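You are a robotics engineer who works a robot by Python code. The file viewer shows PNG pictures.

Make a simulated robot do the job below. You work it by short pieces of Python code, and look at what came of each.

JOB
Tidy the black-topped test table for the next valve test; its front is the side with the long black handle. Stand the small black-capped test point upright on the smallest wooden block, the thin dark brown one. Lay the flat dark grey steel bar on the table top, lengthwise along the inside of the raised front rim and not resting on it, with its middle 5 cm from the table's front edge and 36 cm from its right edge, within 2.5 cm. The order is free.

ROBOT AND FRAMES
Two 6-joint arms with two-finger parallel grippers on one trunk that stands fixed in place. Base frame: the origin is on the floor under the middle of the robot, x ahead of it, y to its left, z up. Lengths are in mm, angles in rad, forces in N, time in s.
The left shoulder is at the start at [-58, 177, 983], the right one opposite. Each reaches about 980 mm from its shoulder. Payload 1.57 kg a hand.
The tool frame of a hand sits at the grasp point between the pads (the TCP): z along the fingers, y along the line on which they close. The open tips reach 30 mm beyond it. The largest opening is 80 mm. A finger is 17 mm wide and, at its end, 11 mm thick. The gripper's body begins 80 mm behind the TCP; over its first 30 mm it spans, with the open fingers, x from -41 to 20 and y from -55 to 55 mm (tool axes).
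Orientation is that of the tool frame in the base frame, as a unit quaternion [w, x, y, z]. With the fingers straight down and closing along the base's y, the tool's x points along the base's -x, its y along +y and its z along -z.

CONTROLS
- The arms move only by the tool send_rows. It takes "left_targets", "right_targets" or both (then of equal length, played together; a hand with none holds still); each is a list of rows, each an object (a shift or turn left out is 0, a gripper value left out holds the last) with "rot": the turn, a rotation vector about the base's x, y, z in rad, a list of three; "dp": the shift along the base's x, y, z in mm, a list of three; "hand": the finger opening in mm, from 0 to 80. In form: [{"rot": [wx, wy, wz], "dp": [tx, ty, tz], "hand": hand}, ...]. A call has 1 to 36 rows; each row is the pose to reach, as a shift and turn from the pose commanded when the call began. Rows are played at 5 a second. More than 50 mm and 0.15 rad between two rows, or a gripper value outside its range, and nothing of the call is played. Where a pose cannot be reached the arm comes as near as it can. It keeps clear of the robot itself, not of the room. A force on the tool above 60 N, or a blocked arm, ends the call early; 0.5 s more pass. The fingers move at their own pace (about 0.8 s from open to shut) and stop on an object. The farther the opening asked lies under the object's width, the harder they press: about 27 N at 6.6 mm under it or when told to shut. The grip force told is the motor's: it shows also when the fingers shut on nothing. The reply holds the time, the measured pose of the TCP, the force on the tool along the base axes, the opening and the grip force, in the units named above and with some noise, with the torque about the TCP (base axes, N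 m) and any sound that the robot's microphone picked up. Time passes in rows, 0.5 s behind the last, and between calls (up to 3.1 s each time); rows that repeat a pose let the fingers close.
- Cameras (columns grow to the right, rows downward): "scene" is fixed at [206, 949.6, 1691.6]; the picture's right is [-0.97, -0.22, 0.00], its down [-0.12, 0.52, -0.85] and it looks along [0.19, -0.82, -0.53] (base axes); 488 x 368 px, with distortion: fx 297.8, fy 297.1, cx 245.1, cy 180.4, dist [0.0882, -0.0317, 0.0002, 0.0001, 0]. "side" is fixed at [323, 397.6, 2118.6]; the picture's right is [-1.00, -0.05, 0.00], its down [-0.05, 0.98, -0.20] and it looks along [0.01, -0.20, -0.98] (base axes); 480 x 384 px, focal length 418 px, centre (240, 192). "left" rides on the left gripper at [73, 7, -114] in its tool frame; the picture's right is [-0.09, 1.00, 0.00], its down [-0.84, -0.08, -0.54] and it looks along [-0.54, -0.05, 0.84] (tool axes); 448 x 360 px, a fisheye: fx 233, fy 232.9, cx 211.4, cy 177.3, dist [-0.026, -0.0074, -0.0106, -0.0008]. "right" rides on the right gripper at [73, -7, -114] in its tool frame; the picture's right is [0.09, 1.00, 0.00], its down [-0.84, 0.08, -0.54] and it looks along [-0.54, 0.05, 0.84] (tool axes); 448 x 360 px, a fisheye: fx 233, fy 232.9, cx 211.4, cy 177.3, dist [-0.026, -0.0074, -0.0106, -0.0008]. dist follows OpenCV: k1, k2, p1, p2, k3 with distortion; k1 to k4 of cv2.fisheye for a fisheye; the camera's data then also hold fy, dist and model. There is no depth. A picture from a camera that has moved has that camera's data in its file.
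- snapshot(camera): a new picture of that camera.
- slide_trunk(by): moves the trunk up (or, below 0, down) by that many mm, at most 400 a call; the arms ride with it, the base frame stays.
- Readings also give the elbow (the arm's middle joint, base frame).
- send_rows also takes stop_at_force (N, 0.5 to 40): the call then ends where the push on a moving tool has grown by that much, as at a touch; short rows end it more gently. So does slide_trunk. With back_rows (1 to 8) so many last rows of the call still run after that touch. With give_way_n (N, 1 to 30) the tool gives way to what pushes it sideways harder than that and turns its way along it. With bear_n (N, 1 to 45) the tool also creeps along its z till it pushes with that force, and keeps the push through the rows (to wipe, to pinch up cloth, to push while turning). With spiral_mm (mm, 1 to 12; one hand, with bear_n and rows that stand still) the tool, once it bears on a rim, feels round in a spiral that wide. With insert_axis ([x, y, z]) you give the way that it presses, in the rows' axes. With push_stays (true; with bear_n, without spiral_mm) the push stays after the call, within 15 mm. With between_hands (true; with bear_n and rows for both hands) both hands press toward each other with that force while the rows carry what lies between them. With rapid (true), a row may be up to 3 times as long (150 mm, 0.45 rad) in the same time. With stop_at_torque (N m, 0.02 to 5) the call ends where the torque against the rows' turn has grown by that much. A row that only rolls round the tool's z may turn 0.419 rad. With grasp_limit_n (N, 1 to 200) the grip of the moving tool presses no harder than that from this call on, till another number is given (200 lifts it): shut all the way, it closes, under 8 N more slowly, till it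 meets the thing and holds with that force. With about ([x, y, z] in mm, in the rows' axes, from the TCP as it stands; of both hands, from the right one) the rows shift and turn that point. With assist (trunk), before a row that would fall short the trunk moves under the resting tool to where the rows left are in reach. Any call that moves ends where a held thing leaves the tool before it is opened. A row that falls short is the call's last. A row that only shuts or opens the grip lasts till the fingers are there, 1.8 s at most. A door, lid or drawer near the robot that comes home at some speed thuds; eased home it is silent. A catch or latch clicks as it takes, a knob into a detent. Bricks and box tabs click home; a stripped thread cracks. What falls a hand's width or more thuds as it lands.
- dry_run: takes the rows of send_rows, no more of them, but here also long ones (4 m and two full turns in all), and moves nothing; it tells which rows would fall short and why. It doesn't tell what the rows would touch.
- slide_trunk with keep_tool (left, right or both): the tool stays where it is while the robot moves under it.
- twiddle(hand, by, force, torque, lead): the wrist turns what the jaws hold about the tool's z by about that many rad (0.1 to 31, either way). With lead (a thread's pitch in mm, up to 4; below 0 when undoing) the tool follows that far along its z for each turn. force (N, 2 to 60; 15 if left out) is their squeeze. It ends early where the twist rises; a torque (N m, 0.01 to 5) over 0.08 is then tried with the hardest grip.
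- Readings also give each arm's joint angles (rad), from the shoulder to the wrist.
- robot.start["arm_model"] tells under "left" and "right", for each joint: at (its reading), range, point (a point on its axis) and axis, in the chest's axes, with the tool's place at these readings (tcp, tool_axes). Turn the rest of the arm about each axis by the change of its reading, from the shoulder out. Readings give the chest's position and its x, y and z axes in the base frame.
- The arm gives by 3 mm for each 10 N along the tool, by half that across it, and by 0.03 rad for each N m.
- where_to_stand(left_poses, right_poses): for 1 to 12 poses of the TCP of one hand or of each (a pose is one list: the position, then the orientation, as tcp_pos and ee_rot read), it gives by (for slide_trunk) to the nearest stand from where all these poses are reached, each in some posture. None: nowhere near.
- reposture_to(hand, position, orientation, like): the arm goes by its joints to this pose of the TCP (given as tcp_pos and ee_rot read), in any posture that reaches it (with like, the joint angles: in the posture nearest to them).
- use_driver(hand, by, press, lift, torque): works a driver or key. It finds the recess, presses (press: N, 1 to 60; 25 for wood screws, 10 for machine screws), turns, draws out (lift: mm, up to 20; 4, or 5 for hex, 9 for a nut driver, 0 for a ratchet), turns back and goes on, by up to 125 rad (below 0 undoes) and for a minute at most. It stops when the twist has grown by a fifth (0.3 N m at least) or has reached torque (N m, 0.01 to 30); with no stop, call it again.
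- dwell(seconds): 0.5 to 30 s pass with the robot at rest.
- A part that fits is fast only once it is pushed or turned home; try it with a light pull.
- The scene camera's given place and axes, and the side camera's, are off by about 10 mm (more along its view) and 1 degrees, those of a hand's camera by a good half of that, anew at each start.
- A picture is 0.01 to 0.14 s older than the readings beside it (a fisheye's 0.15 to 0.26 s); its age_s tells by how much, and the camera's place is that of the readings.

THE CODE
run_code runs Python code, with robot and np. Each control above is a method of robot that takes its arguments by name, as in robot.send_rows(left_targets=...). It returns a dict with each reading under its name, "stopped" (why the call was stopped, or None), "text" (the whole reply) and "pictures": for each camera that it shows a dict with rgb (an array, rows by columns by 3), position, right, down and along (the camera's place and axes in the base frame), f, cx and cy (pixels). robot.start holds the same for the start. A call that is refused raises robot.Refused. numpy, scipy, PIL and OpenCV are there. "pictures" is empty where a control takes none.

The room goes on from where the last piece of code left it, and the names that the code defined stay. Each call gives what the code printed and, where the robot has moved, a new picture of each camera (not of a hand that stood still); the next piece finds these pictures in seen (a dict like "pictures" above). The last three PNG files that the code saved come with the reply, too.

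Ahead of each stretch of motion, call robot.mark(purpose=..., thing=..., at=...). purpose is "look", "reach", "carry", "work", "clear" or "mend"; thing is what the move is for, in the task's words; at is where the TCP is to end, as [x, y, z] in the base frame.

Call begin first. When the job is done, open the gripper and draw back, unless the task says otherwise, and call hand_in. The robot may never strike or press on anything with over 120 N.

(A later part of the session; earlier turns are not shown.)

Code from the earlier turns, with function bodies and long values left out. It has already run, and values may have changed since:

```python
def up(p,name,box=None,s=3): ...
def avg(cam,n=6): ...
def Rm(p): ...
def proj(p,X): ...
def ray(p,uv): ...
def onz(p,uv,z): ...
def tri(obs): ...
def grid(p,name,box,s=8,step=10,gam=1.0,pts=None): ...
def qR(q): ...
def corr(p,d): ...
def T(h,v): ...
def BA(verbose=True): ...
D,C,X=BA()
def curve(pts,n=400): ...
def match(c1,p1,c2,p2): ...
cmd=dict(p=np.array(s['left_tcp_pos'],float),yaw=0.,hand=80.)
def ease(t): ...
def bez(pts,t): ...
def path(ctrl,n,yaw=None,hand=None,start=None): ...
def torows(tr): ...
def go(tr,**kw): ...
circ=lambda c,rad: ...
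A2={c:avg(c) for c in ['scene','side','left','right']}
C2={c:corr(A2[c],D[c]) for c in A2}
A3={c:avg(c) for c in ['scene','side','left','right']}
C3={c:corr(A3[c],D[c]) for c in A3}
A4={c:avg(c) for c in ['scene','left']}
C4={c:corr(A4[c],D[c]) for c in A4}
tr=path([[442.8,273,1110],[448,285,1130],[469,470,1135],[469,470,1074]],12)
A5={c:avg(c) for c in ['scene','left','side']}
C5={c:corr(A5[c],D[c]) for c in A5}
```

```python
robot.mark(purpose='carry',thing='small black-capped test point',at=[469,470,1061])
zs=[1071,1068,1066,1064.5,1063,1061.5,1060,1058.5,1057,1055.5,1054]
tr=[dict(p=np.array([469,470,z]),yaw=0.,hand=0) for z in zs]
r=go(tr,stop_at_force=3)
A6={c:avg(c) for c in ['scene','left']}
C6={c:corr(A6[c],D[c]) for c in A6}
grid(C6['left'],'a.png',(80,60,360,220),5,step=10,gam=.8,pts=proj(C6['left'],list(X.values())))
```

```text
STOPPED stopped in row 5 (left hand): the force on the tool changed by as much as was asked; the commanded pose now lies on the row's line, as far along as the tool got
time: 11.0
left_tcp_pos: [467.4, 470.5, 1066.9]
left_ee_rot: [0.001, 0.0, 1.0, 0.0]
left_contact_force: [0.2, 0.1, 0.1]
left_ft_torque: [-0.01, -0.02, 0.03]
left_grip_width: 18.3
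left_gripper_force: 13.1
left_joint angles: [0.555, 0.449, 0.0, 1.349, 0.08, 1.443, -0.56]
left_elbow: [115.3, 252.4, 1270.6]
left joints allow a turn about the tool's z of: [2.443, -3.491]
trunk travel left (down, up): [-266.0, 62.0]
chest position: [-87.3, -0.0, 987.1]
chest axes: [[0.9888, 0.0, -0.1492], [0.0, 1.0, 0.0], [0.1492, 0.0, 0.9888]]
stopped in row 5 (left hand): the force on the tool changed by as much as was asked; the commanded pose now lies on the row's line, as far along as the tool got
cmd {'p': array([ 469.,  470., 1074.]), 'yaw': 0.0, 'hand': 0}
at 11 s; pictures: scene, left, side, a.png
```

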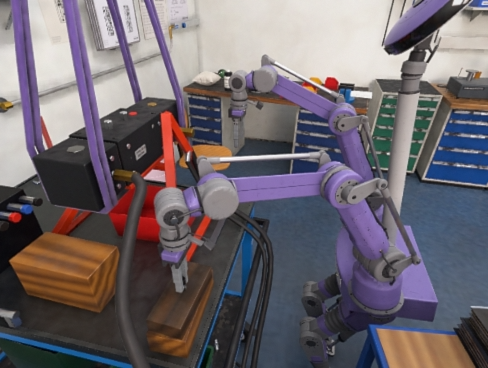

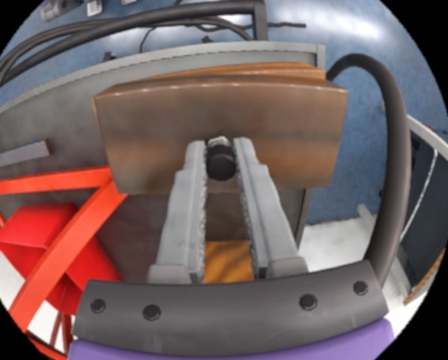

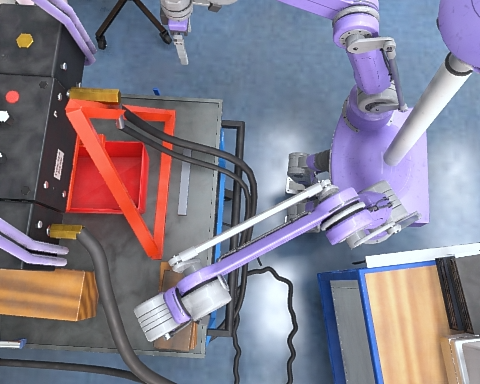

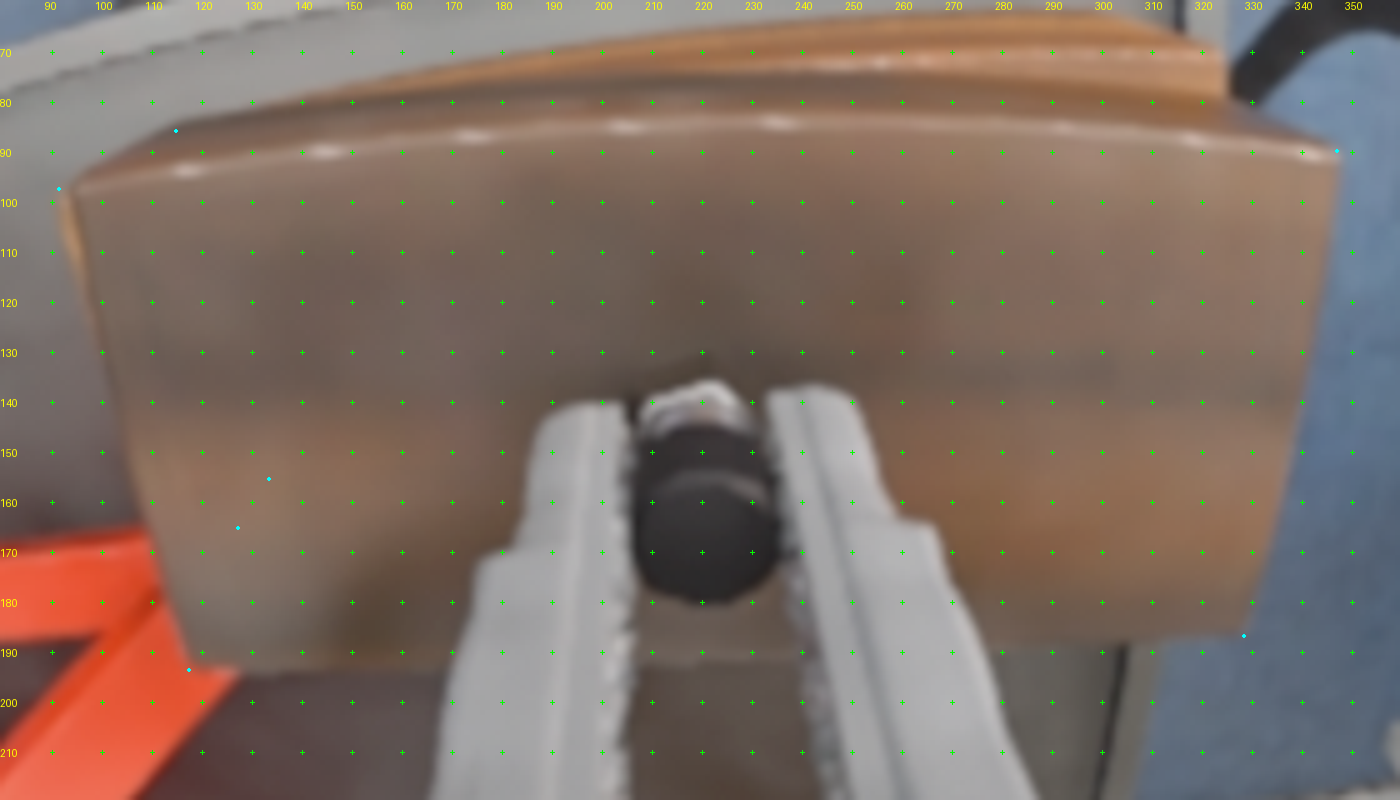

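```python
cmd['p']=np.array([469,470,1066.5])
robot.mark(purpose='clear',thing='small black-capped test point',at=[469,468,1112])
tr=[dict(cmd,hand=46)]
tr+=path([[469,470,1100],[469,468,1112]],4,start=tr[-1])
r=go(tr)
robot.mark(purpose='reach',thing='flat dark grey steel bar',at=[490,114,939])
tr=path([[462,380,1135],[460,200,1120],[490,116,1070],[490,114,985]],17,yaw=-np.pi/2)
r=go(tr)
A7={c:avg(c) for c in ['scene','left','side','right']}
C7={c:corr(A7[c],D[c]) for c in A7}
barpts=[[x,y,917.2] for x in (477,502.5) for y in np.linspace(-2,218,23)]
grid(C7['left'],'a.png',(80,0,380,280),4,step=10,gam=.8,pts=proj(C7['left'],barpts))
grid(C7['side'],'b.png',(140,255,220,365),9,step=10,gam=.9)
grid(C7['scene'],'c.png',(135,180,265,340),8,step=10,gam=.6)
```

```text
time: 12.8
left_tcp_pos: [467.3, 468.1, 1111.1]
left_ee_rot: [0.0, 0.0, 1.0, 0.0]
left_contact_force: [-0.4, 0.4, 0.5]
left_ft_torque: [0.03, -0.01, 0.03]
left_grip_width: 45.7
left_gripper_force: 0.1
left_joint angles: [0.559, 0.475, 0.0, 1.189, 0.08, 1.443, -0.564]
left_elbow: [118.2, 263.2, 1263.9]
left joints allow a turn about the tool's z of: [2.443, -3.491]
trunk travel left (down, up): [-266.0, 62.0]
chest position: [-87.4, -0.0, 987.1]
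chest axes: [[0.9888, 0.0, -0.1492], [0.0, 1.0, 0.0], [0.1492, 0.0, 0.9888]]
cmd {'p': array([ 469.,  468., 1112.]), 'yaw': 0.0, 'hand': 46}
time: 16.6
left_tcp_pos: [488.4, 115.9, 985.1]
left_ee_rot: [0.001, 0.708, 0.707, 0.001]
left_contact_force: [0.5, -0.1, -0.2]
left_ft_torque: [-0.02, 0.03, 0.0]
left_grip_width: 45.7
left_gripper_force: 0.1
left_joint angles: [-0.119, 0.278, 0.0, 1.663, -0.017, 1.419, -1.452]
left_elbow: [83.2, 164.0, 1293.7]
left joints allow a turn about the tool's z of: [1.571, -4.363]
trunk travel left (down, up): [-266.0, 62.0]
chest position: [-87.3, -0.1, 987.1]
chest axes: [[0.9888, 0.0, -0.1492], [0.0, 1.0, 0.0001], [0.1492, -0.0001, 0.9888]]
cmd {'p': array([490., 114., 985.]), 'yaw': -1.5707963267948966, 'hand': 46}
at 17 s; pictures: scene, left, side, a.png, b.png, c.png
```

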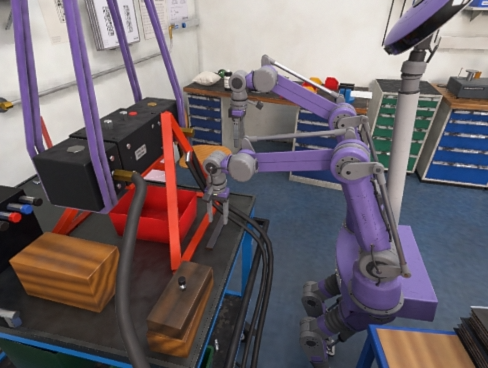

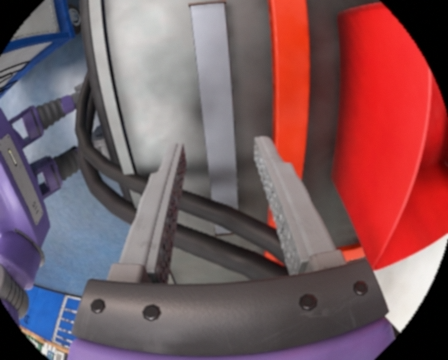

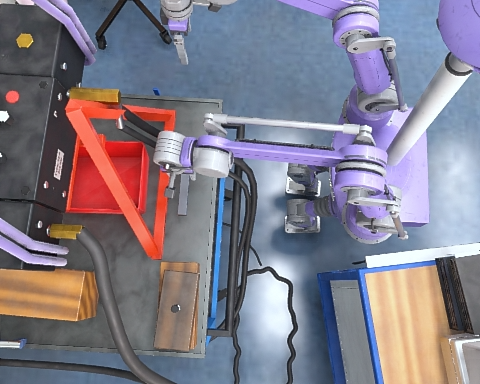

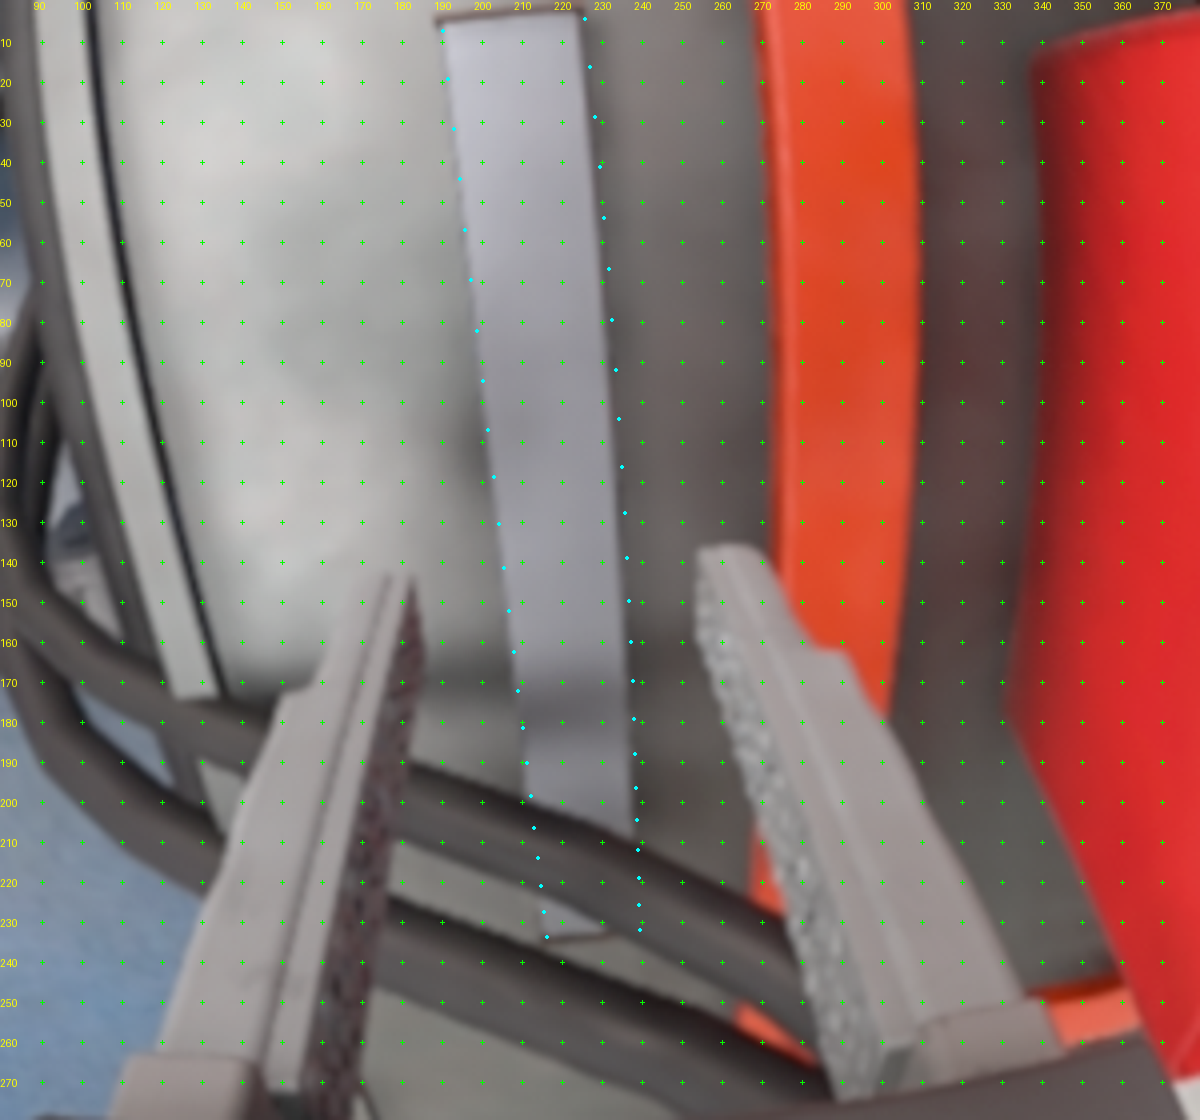

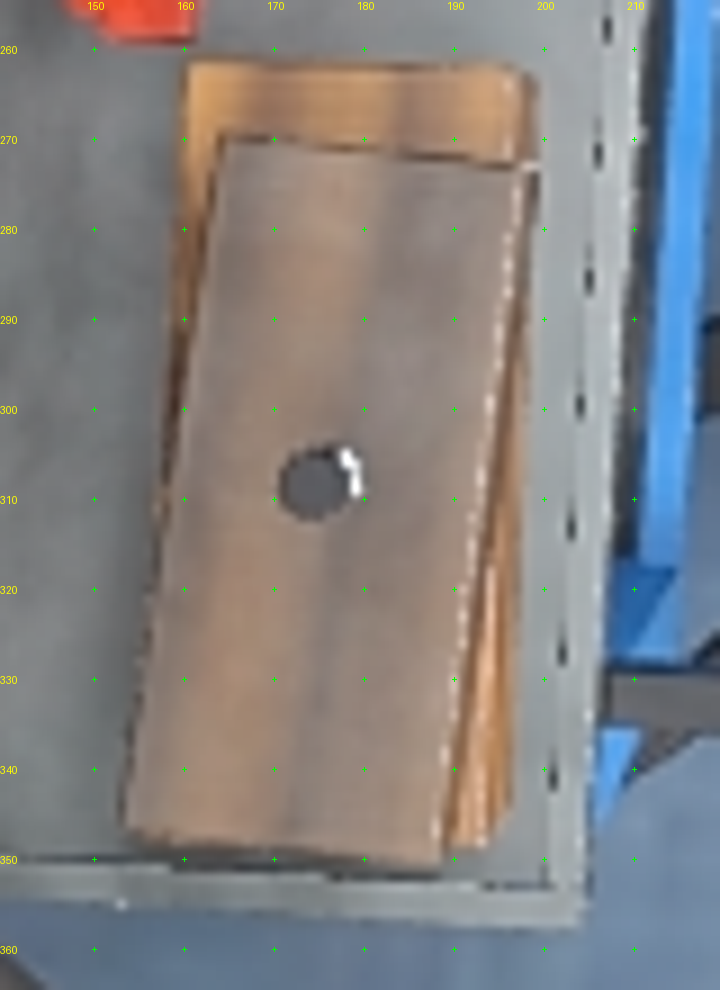

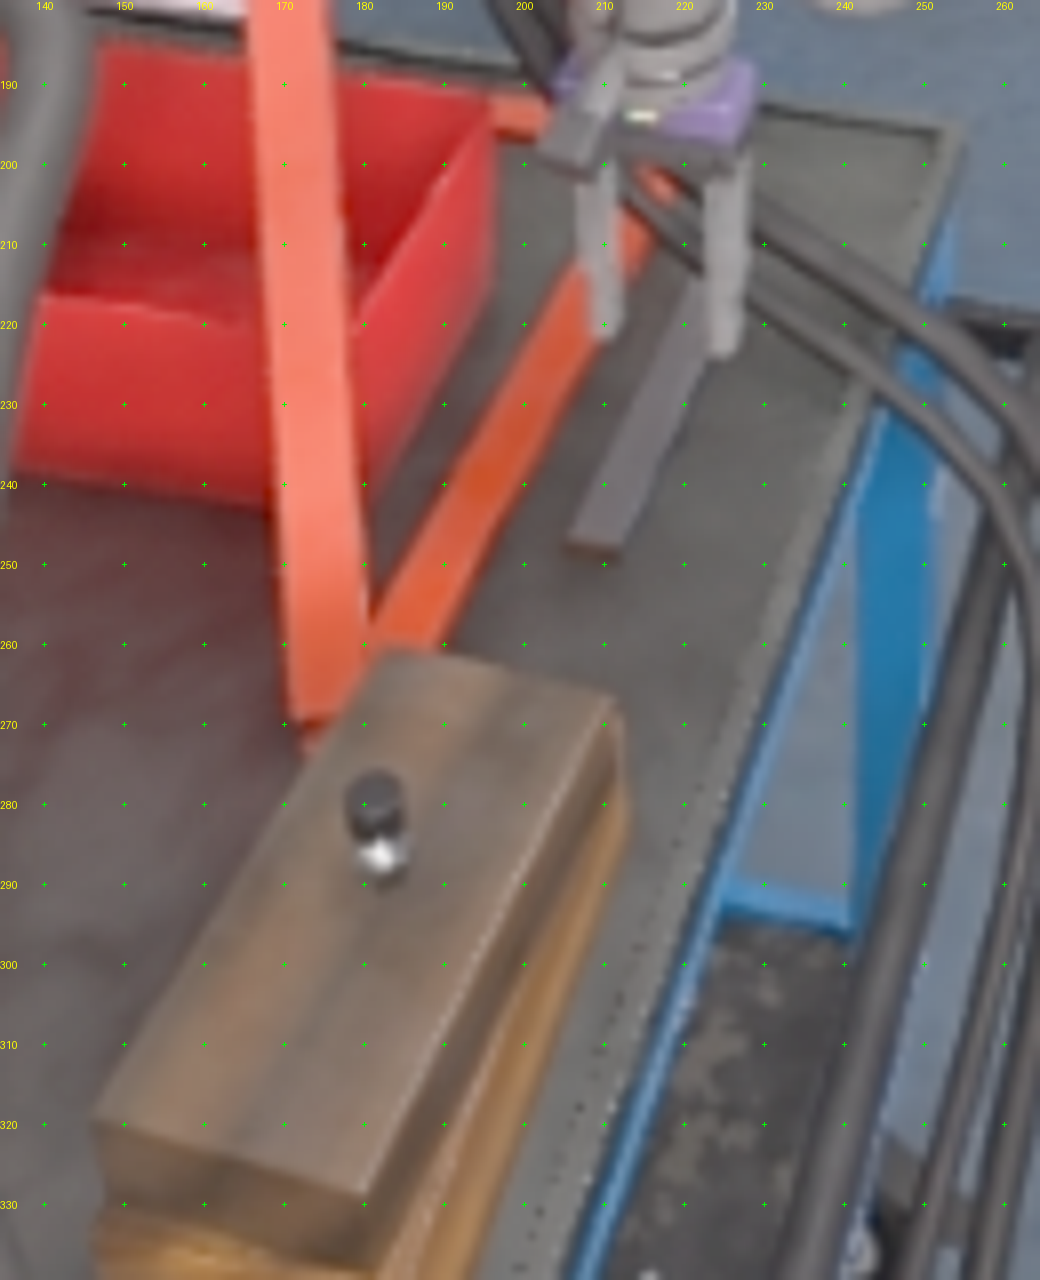

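```python
ex=[[477,217.9,908],[502.4,217.9,908]]
grid(C4['left'],'a.png',(110,170,190,240),12,step=10,gam=.7,pts=proj(C4['left'],list(X.values())+ex))
grid(C4['left'],'b.png',(280,90,400,260),7,step=10,gam=.7,pts=proj(C4['left'],list(X.values())+ex))
grid(C7['right'],'c.png',(290,70,448,230),7,step=10,gam=.7)
```

```text
at 17 s; pictures: a.png, b.png, c.png
```

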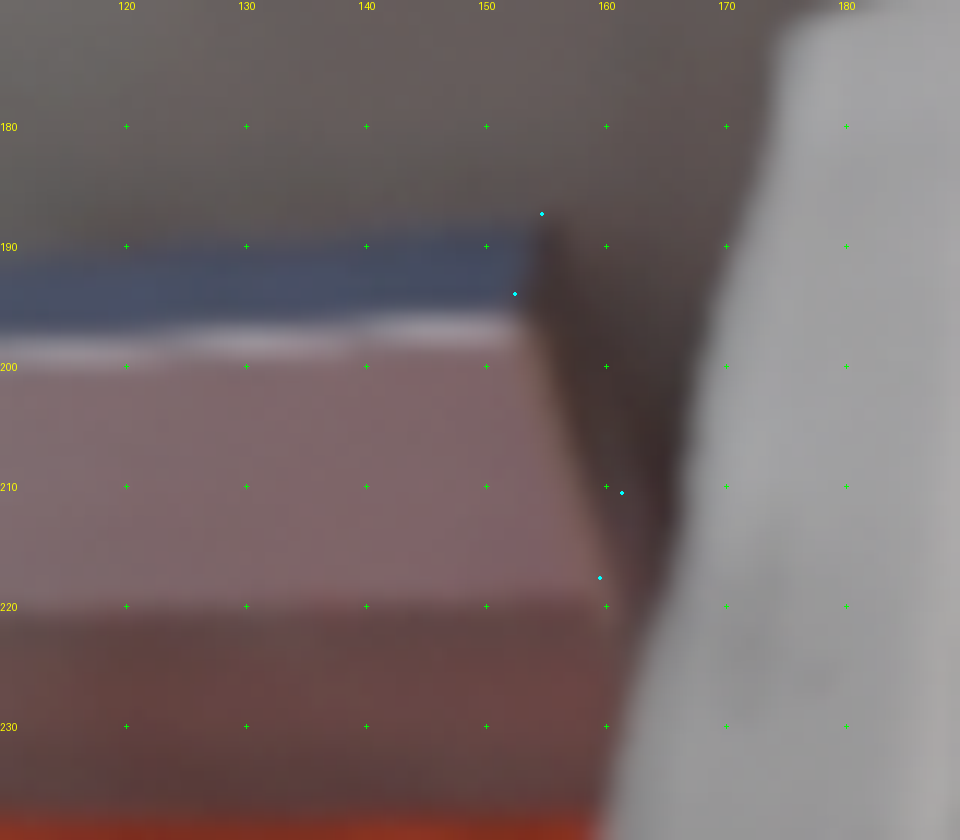

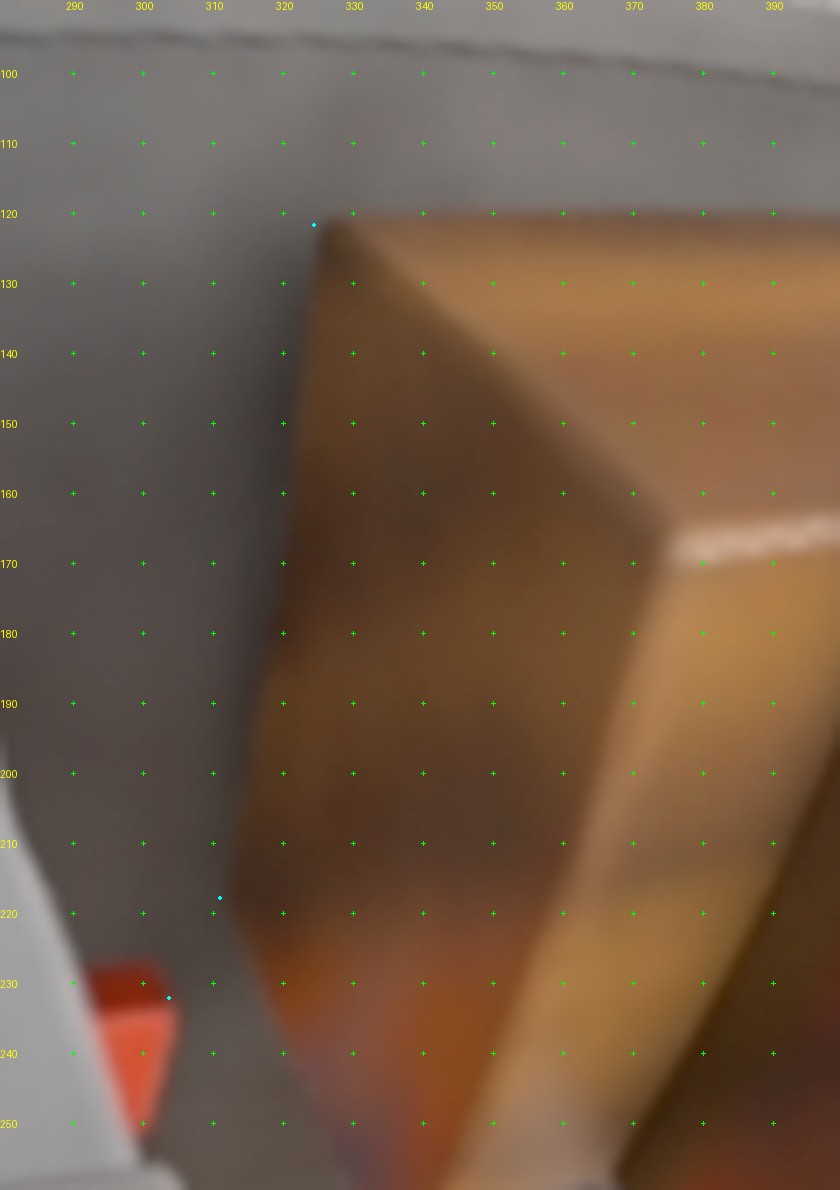

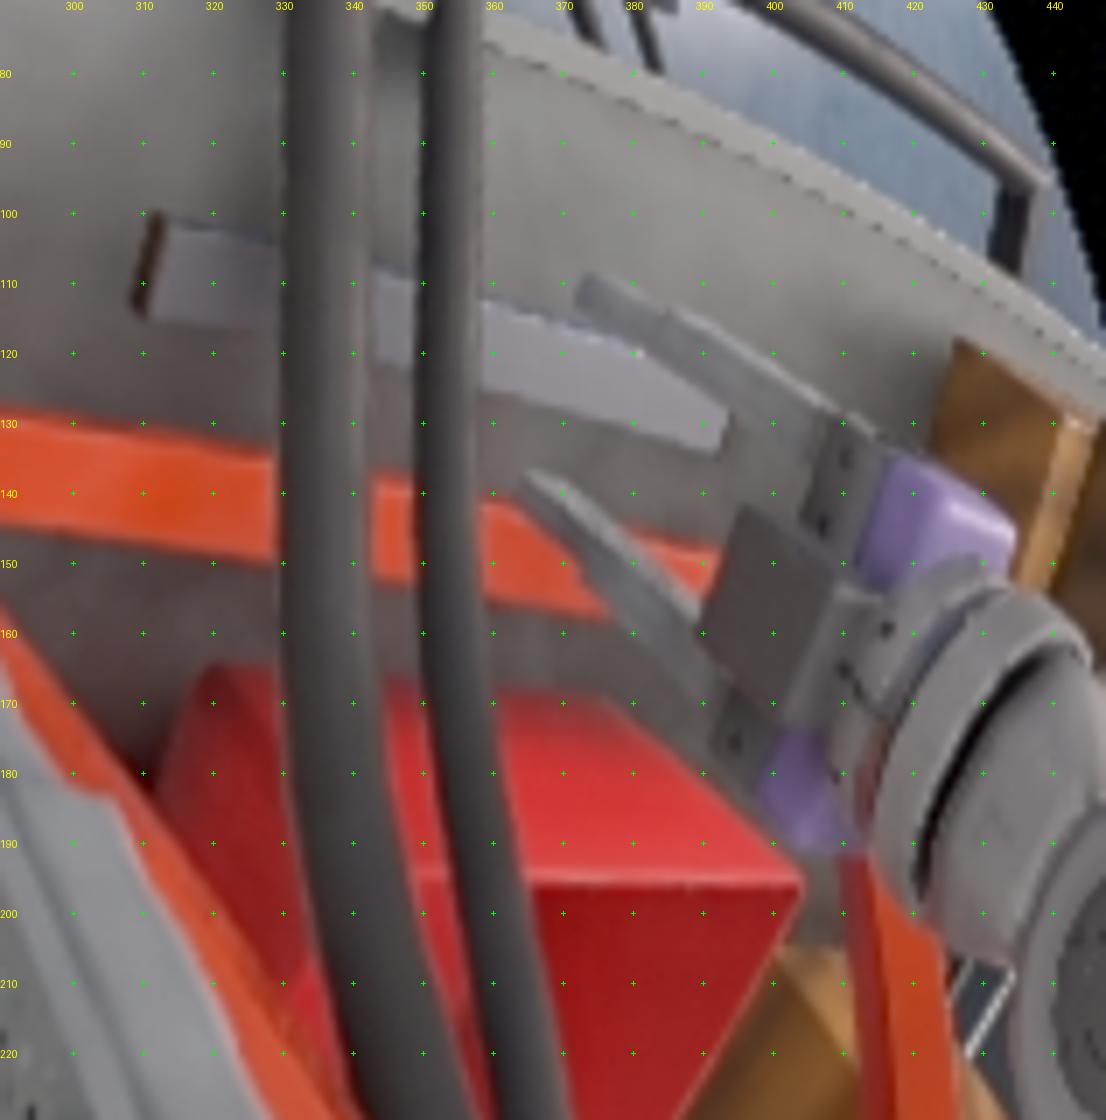

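```python
print([onz(C7['left'],uv,917.5) for uv in [(190,5.5),(224.5,2.5),(215.5,234.5)]])
robot.mark(purpose='reach',thing='flat dark grey steel bar',at=[490.5,110,940])
tr=path([[490.5,110,960],[490.5,110,939.7]],5)
r=go(tr)
p=corr(robot.snapshot(camera='left')['pictures']['left'],D['left'])
grid(p,'a.png',(80,0,380,280),4,step=10,gam=.8,pts=proj(p,barpts))
```

```text
[array([476.97, 219.51, 917.5 ]), array([501.67, 219.5 , 917.5 ]), array([476.05,  -2.63, 917.5 ])]
time: 17.8
left_tcp_pos: [490.6, 110.1, 939.6]
left_ee_rot: [0.001, 0.708, 0.707, 0.001]
left_contact_force: [0.9, 0.4, 4.6]
left_ft_torque: [-0.02, 0.11, 0.01]
left_grip_width: 46.0
left_gripper_force: 0.1
left_joint angles: [-0.127, 0.325, 0.0, 1.789, -0.019, 1.421, -1.443]
left_elbow: [99.0, 164.8, 1288.2]
left joints allow a turn about the tool's z of: [1.571, -4.363]
trunk travel left (down, up): [-266.0, 62.0]
chest position: [-87.4, -0.0, 987.2]
chest axes: [[0.9888, 0.0, -0.149], [0.0, 1.0, 0.0], [0.149, 0.0, 0.9888]]
cmd {'p': array([490.5, 110. , 939.7]), 'yaw': -1.5707963267948966, 'hand': 46}
at 18 s; pictures: scene, left, side, a.png
```

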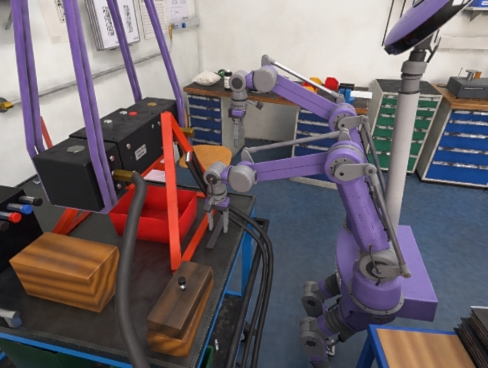

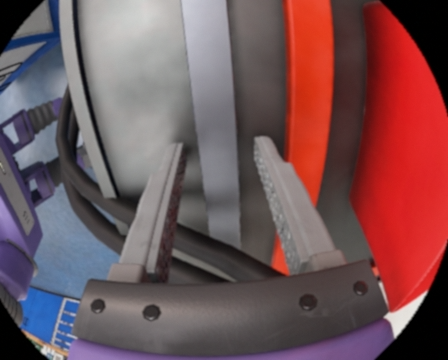

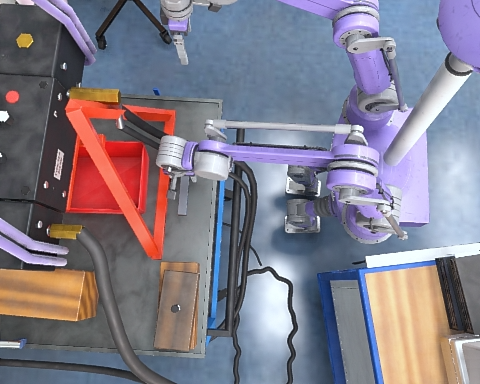

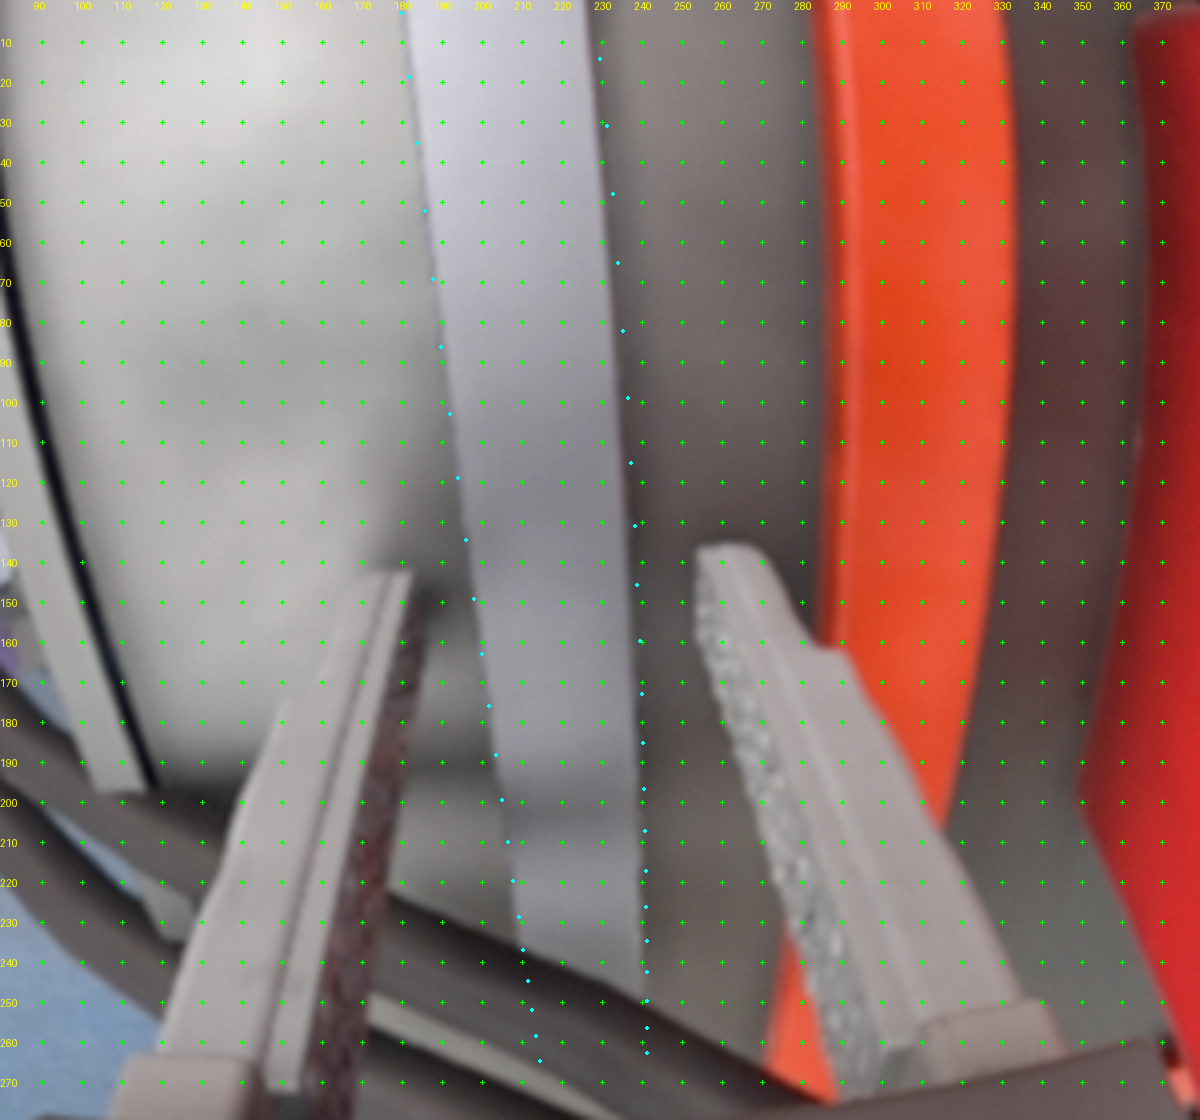

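```python
robot.mark(purpose='reach',thing='flat dark grey steel bar',at=[490,109.5,941])
tr=[dict(p=np.array([490,109.5,941.0]),yaw=cmd['yaw'],hand=36),dict(p=np.array([490,109.5,941.0]),yaw=cmd['yaw'],hand=0)]
r=go(tr,grasp_limit_n=200)
```

```text
time: 18.5
left_tcp_pos: [489.8, 109.0, 940.6]
left_ee_rot: [0.001, 0.708, 0.707, 0.0]
left_contact_force: [-0.5, -1.1, 0.9]
left_ft_torque: [0.06, -0.02, -0.02]
left_grip_width: 24.6
left_gripper_force: 26.9
left_joint angles: [-0.131, 0.325, 0.0, 1.787, -0.019, 1.422, -1.44]
left_elbow: [99.7, 163.3, 1289.8]
left joints allow a turn about the tool's z of: [1.571, -4.363]
trunk travel left (down, up): [-266.0, 62.0]
chest position: [-87.5, -0.1, 987.1]
chest axes: [[0.9888, 0.0, -0.149], [0.0, 1.0, 0.0001], [0.149, -0.0001, 0.9888]]
cmd {'p': array([490. , 109.5, 941. ]), 'yaw': -1.5707963267948966, 'hand': 0}
at 19 s; pictures: scene, left, side
```

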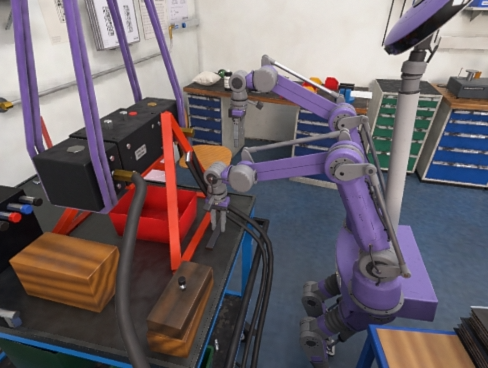

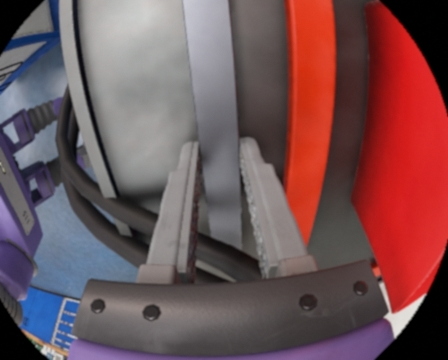

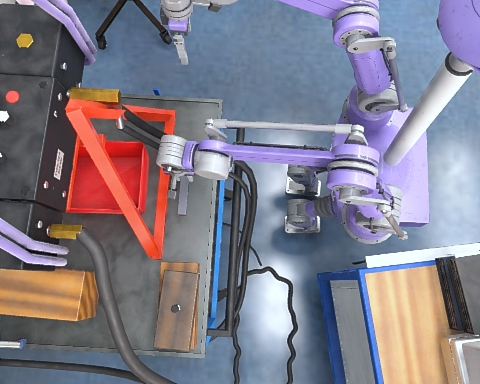

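```python
tr=path([[490,109.5,962],[490,112,950],[492,200,952],[492,216,952],[488,218,952],[447,216,956],[447,216,947]],12)
for w in tr: print(w['p'])
assert all(w['p'][0]>481 for w in tr if w['p'][1]<192) and max(w['p'][2] for w in tr)<954.5
robot.mark(purpose='carry',thing='flat dark grey steel bar',at=[447,216,941])
r=go(tr)
A8={c:avg(c) for c in ['scene','left','side','right']}
C8={c:corr(A8[c],D[c]) for c in A8}
tgt=[[x,y,925] for x in (434.5,459.5) for y in np.linspace(104.5,324.5,12)]
grid(C8['right'],'a.png',(320,60,448,170),9,step=10,gam=.8,pts=proj(C8['right'],tgt))
grid(C8['scene'],'c.png',(175,200,265,290),11,step=10,gam=.6,pts=proj(C8['scene'],tgt))
```

```text
[490.   109.55 943.86]
[490.06 112.84 950.63]
[490.27 124.51 952.83]
[490.42 139.5  953.  ]
[490.33 156.52 952.73]
[489.6  174.53 952.43]
[487.29 192.4  952.31]
[480.68 207.9  952.46]
[467.85 215.1  952.52]
[456.   216.19 951.61]
[448.48 216.06 949.31]
[447. 216. 947.]
time: 21.3
left_tcp_pos: [447.5, 216.5, 945.8]
left_ee_rot: [0.001, 0.708, 0.707, 0.0]
left_contact_force: [-0.3, -0.8, -5.2]
left_ft_torque: [-0.02, 0.01, 0.03]
left_grip_width: 24.6
left_gripper_force: 26.9
left_joint angles: [0.086, 0.195, 0.0, 1.826, 0.012, 1.422, -1.658]
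left_elbow: [56.9, 182.4, 1304.9]
left joints allow a turn about the tool's z of: [1.222, -4.538]
trunk travel left (down, up): [-266.0, 62.0]
chest position: [-87.0, 0.1, 987.1]
chest axes: [[0.9888, 0.0, -0.1495], [0.0, 1.0, -0.0001], [0.1495, 0.0001, 0.9888]]
cmd {'p': array([447., 216., 947.]), 'yaw': -1.5707963267948966, 'hand': 0}
at 21 s; pictures: scene, left, side, a.png, c.png
```

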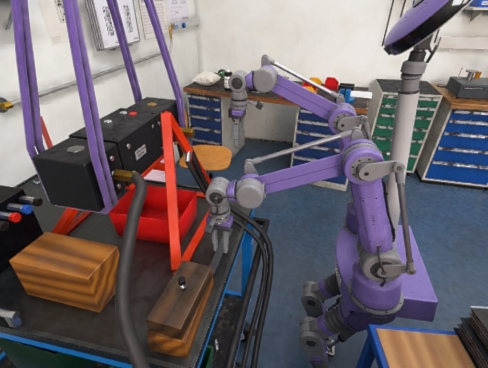

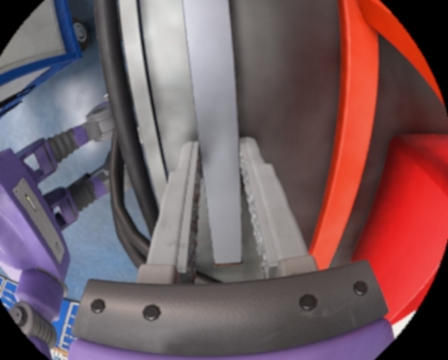

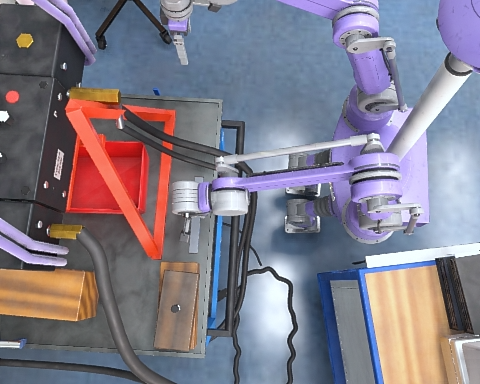

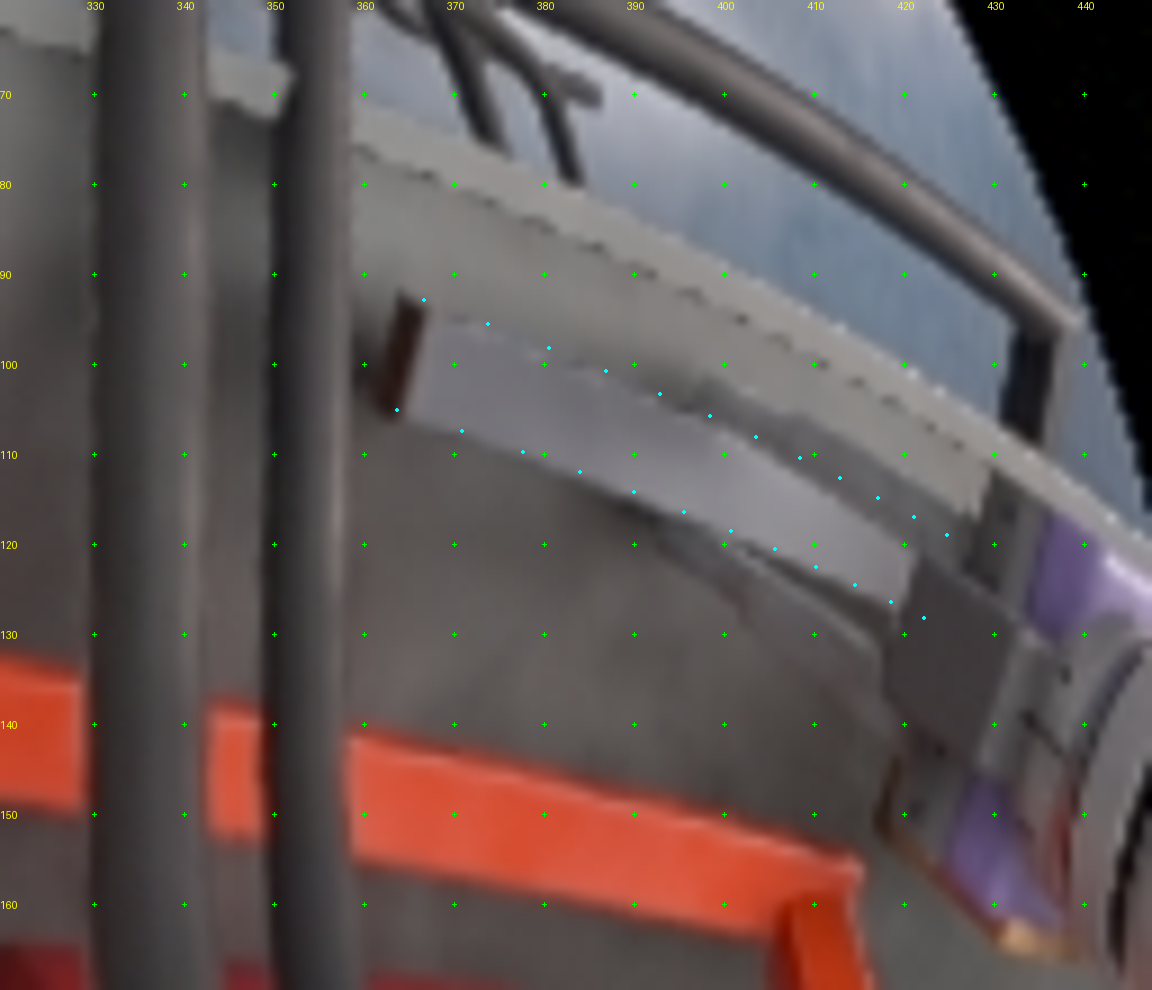

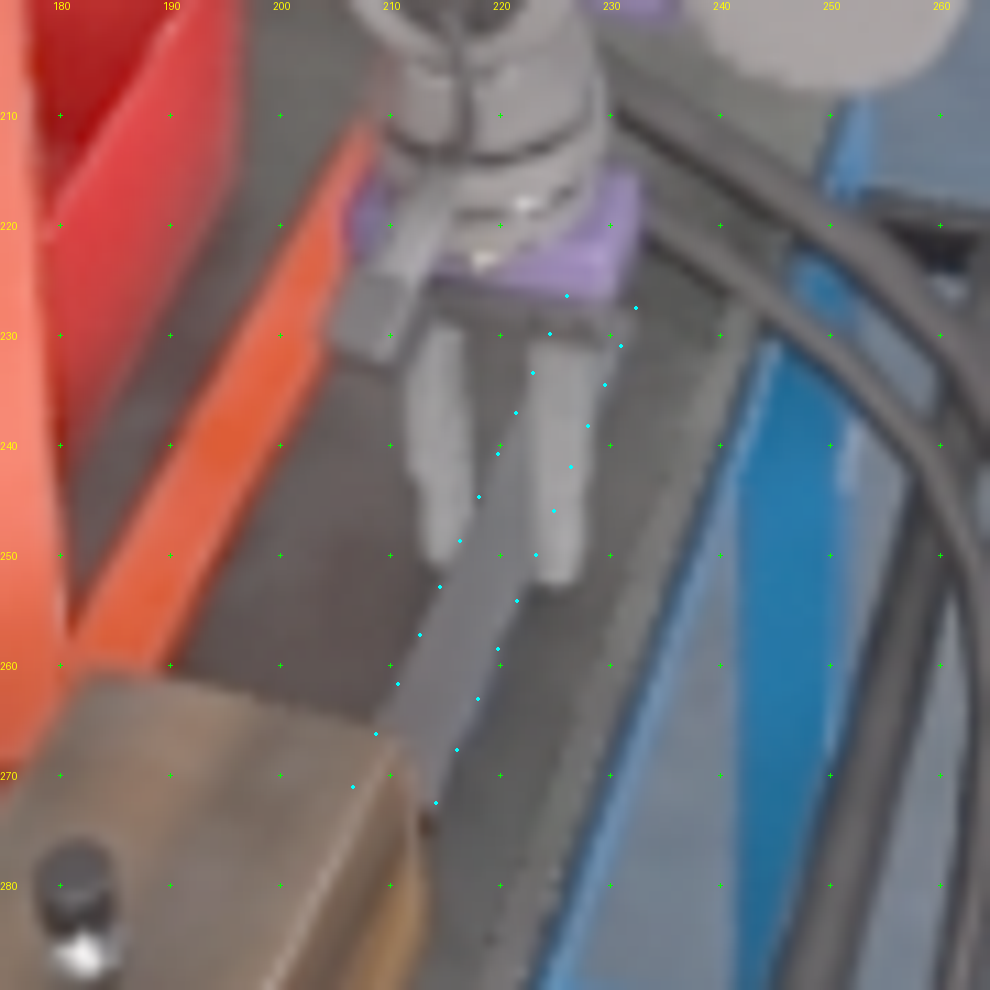

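```python
robot.mark(purpose='carry',thing='flat dark grey steel bar',at=[447,216,940.7])
r=go(path([[447,216,940.7]],3))
```

```text
time: 22.4
left_tcp_pos: [446.8, 216.0, 941.6]
left_ee_rot: [0.001, 0.708, 0.707, 0.0]
left_contact_force: [-0.5, 0.0, -4.5]
left_ft_torque: [0.04, -0.01, 0.04]
left_grip_width: 24.6
left_gripper_force: 26.6
left_joint angles: [0.084, 0.201, 0.0, 1.843, 0.012, 1.421, -1.658]
left_elbow: [59.6, 183.8, 1303.3]
left joints allow a turn about the tool's z of: [1.222, -4.538]
trunk travel left (down, up): [-266.0, 62.0]
chest position: [-87.0, 0.1, 987.1]
chest axes: [[0.9888, 0.0, -0.1495], [0.0, 1.0, -0.0001], [0.1495, 0.0001, 0.9888]]
cmd {'p': array([447. , 216. , 940.7]), 'yaw': -1.5707963267948966, 'hand': 0}
at 22 s; pictures: scene, left, side
```

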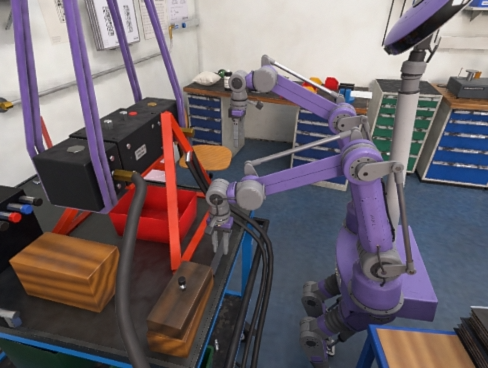

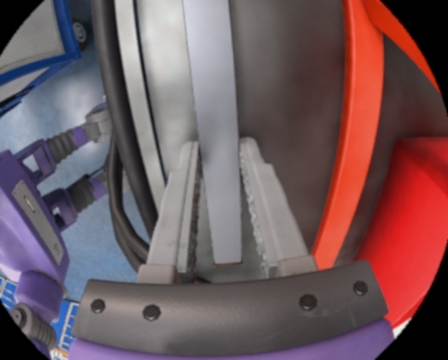

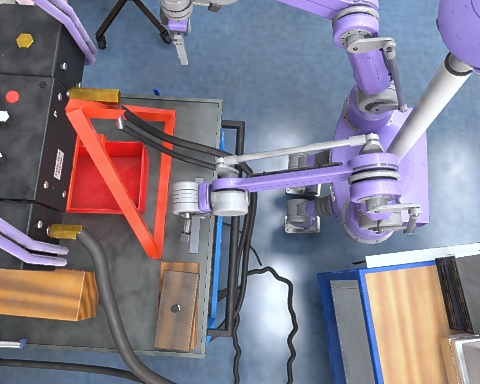

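```python
robot.mark(purpose='carry',thing='flat dark grey steel bar',at=[447,216,940])
tr=[dict(cmd,p=np.array([447,216,z])) for z in (939.6,938.8,938.2)]
r=go(tr,stop_at_force=5)
```

```text
STOPPED stopped in row 3 (left hand): the force on the tool changed by as much as was asked; the commanded pose now lies on the row's line, as far along as the tool got
time: 23.6
left_tcp_pos: [446.7, 216.0, 941.9]
left_ee_rot: [0.001, 0.708, 0.707, 0.0]
left_contact_force: [-0.2, -0.1, -5.0]
left_ft_torque: [-0.02, 0.06, -0.01]
left_grip_width: 24.6
left_gripper_force: 27.1
left_joint angles: [0.086, 0.201, 0.0, 1.841, 0.012, 1.422, -1.658]
left_elbow: [59.6, 183.8, 1303.3]
left joints allow a turn about the tool's z of: [1.222, -4.538]
trunk travel left (down, up): [-266.0, 62.0]
chest position: [-87.2, 0.1, 987.1]
chest axes: [[0.9888, 0.0, -0.1494], [0.0, 1.0, -0.0001], [0.1494, 0.0001, 0.9888]]
stopped in row 3 (left hand): the force on the tool changed by as much as was asked; the commanded pose now lies on the row's line, as far along as the tool got
cmd {'p': array([447. , 216. , 940.7]), 'yaw': -1.5707963267948966, 'hand': 0}
at 24 s; pictures: scene, side
```

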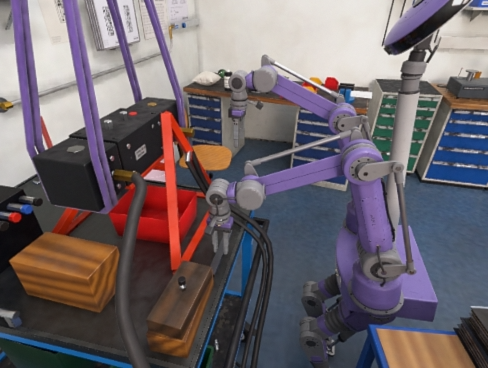

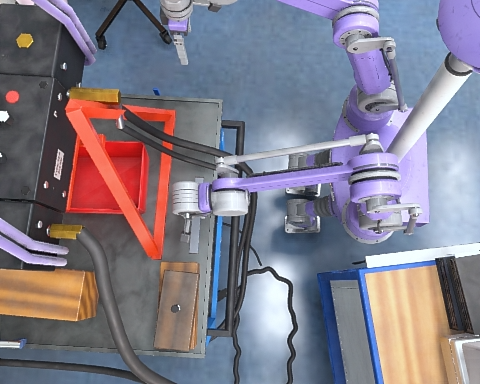

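```python
cmd['p']=np.array([447,216,941.5])
robot.mark(purpose='clear',thing='flat dark grey steel bar',at=[450,170,1150])
tr=[dict(cmd,p=np.array([447,216,940.1])),dict(cmd,p=np.array([447,216,940.1]),hand=42)]
tr+=path([[447,216,1060],[450,170,1150]],9,start=tr[-1])
r=go(tr)
A9={c:avg(c) for c in ['scene','left','side','right']}
C9={c:corr(A9[c],D[c]) for c in A9}
tgt=[[x,y,918] for x in (434.5,459.5) for y in np.linspace(104.5,324.5,6)]
grid(C9['side'],'a.png',(140,85,260,365),5,step=10,gam=.9,pts=proj(C9['side'],tgt))
grid(C9['right'],'b.png',(320,60,448,170),9,step=10,gam=.8,pts=proj(C9['right'],tgt))
grid(C9['scene'],'c.png',(135,185,275,365),7,step=10,gam=.6,pts=proj(C9['scene'],tgt))
```

```text
time: 26.4
left_tcp_pos: [449.0, 171.1, 1149.5]
left_ee_rot: [0.001, 0.708, 0.707, 0.0]
left_contact_force: [-0.3, 0.1, -0.9]
left_ft_torque: [0.02, -0.02, 0.0]
left_grip_width: 41.5
left_gripper_force: 0.1
left_joint angles: [-0.014, 0.147, 0.0, 1.189, -0.002, 1.421, -1.559]
left_elbow: [42.3, 173.2, 1312.0]
left joints allow a turn about the tool's z of: [1.396, -4.538]
trunk travel left (down, up): [-266.0, 62.0]
chest position: [-87.4, -0.0, 987.1]
chest axes: [[0.9888, 0.0, -0.1491], [0.0, 1.0, 0.0], [0.1491, 0.0, 0.9888]]
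cmd {'p': array([ 450.,  170., 1150.]), 'yaw': -1.5707963267948966, 'hand': 42}
at 26 s; pictures: scene, left, side, a.png, b.png, c.png
```

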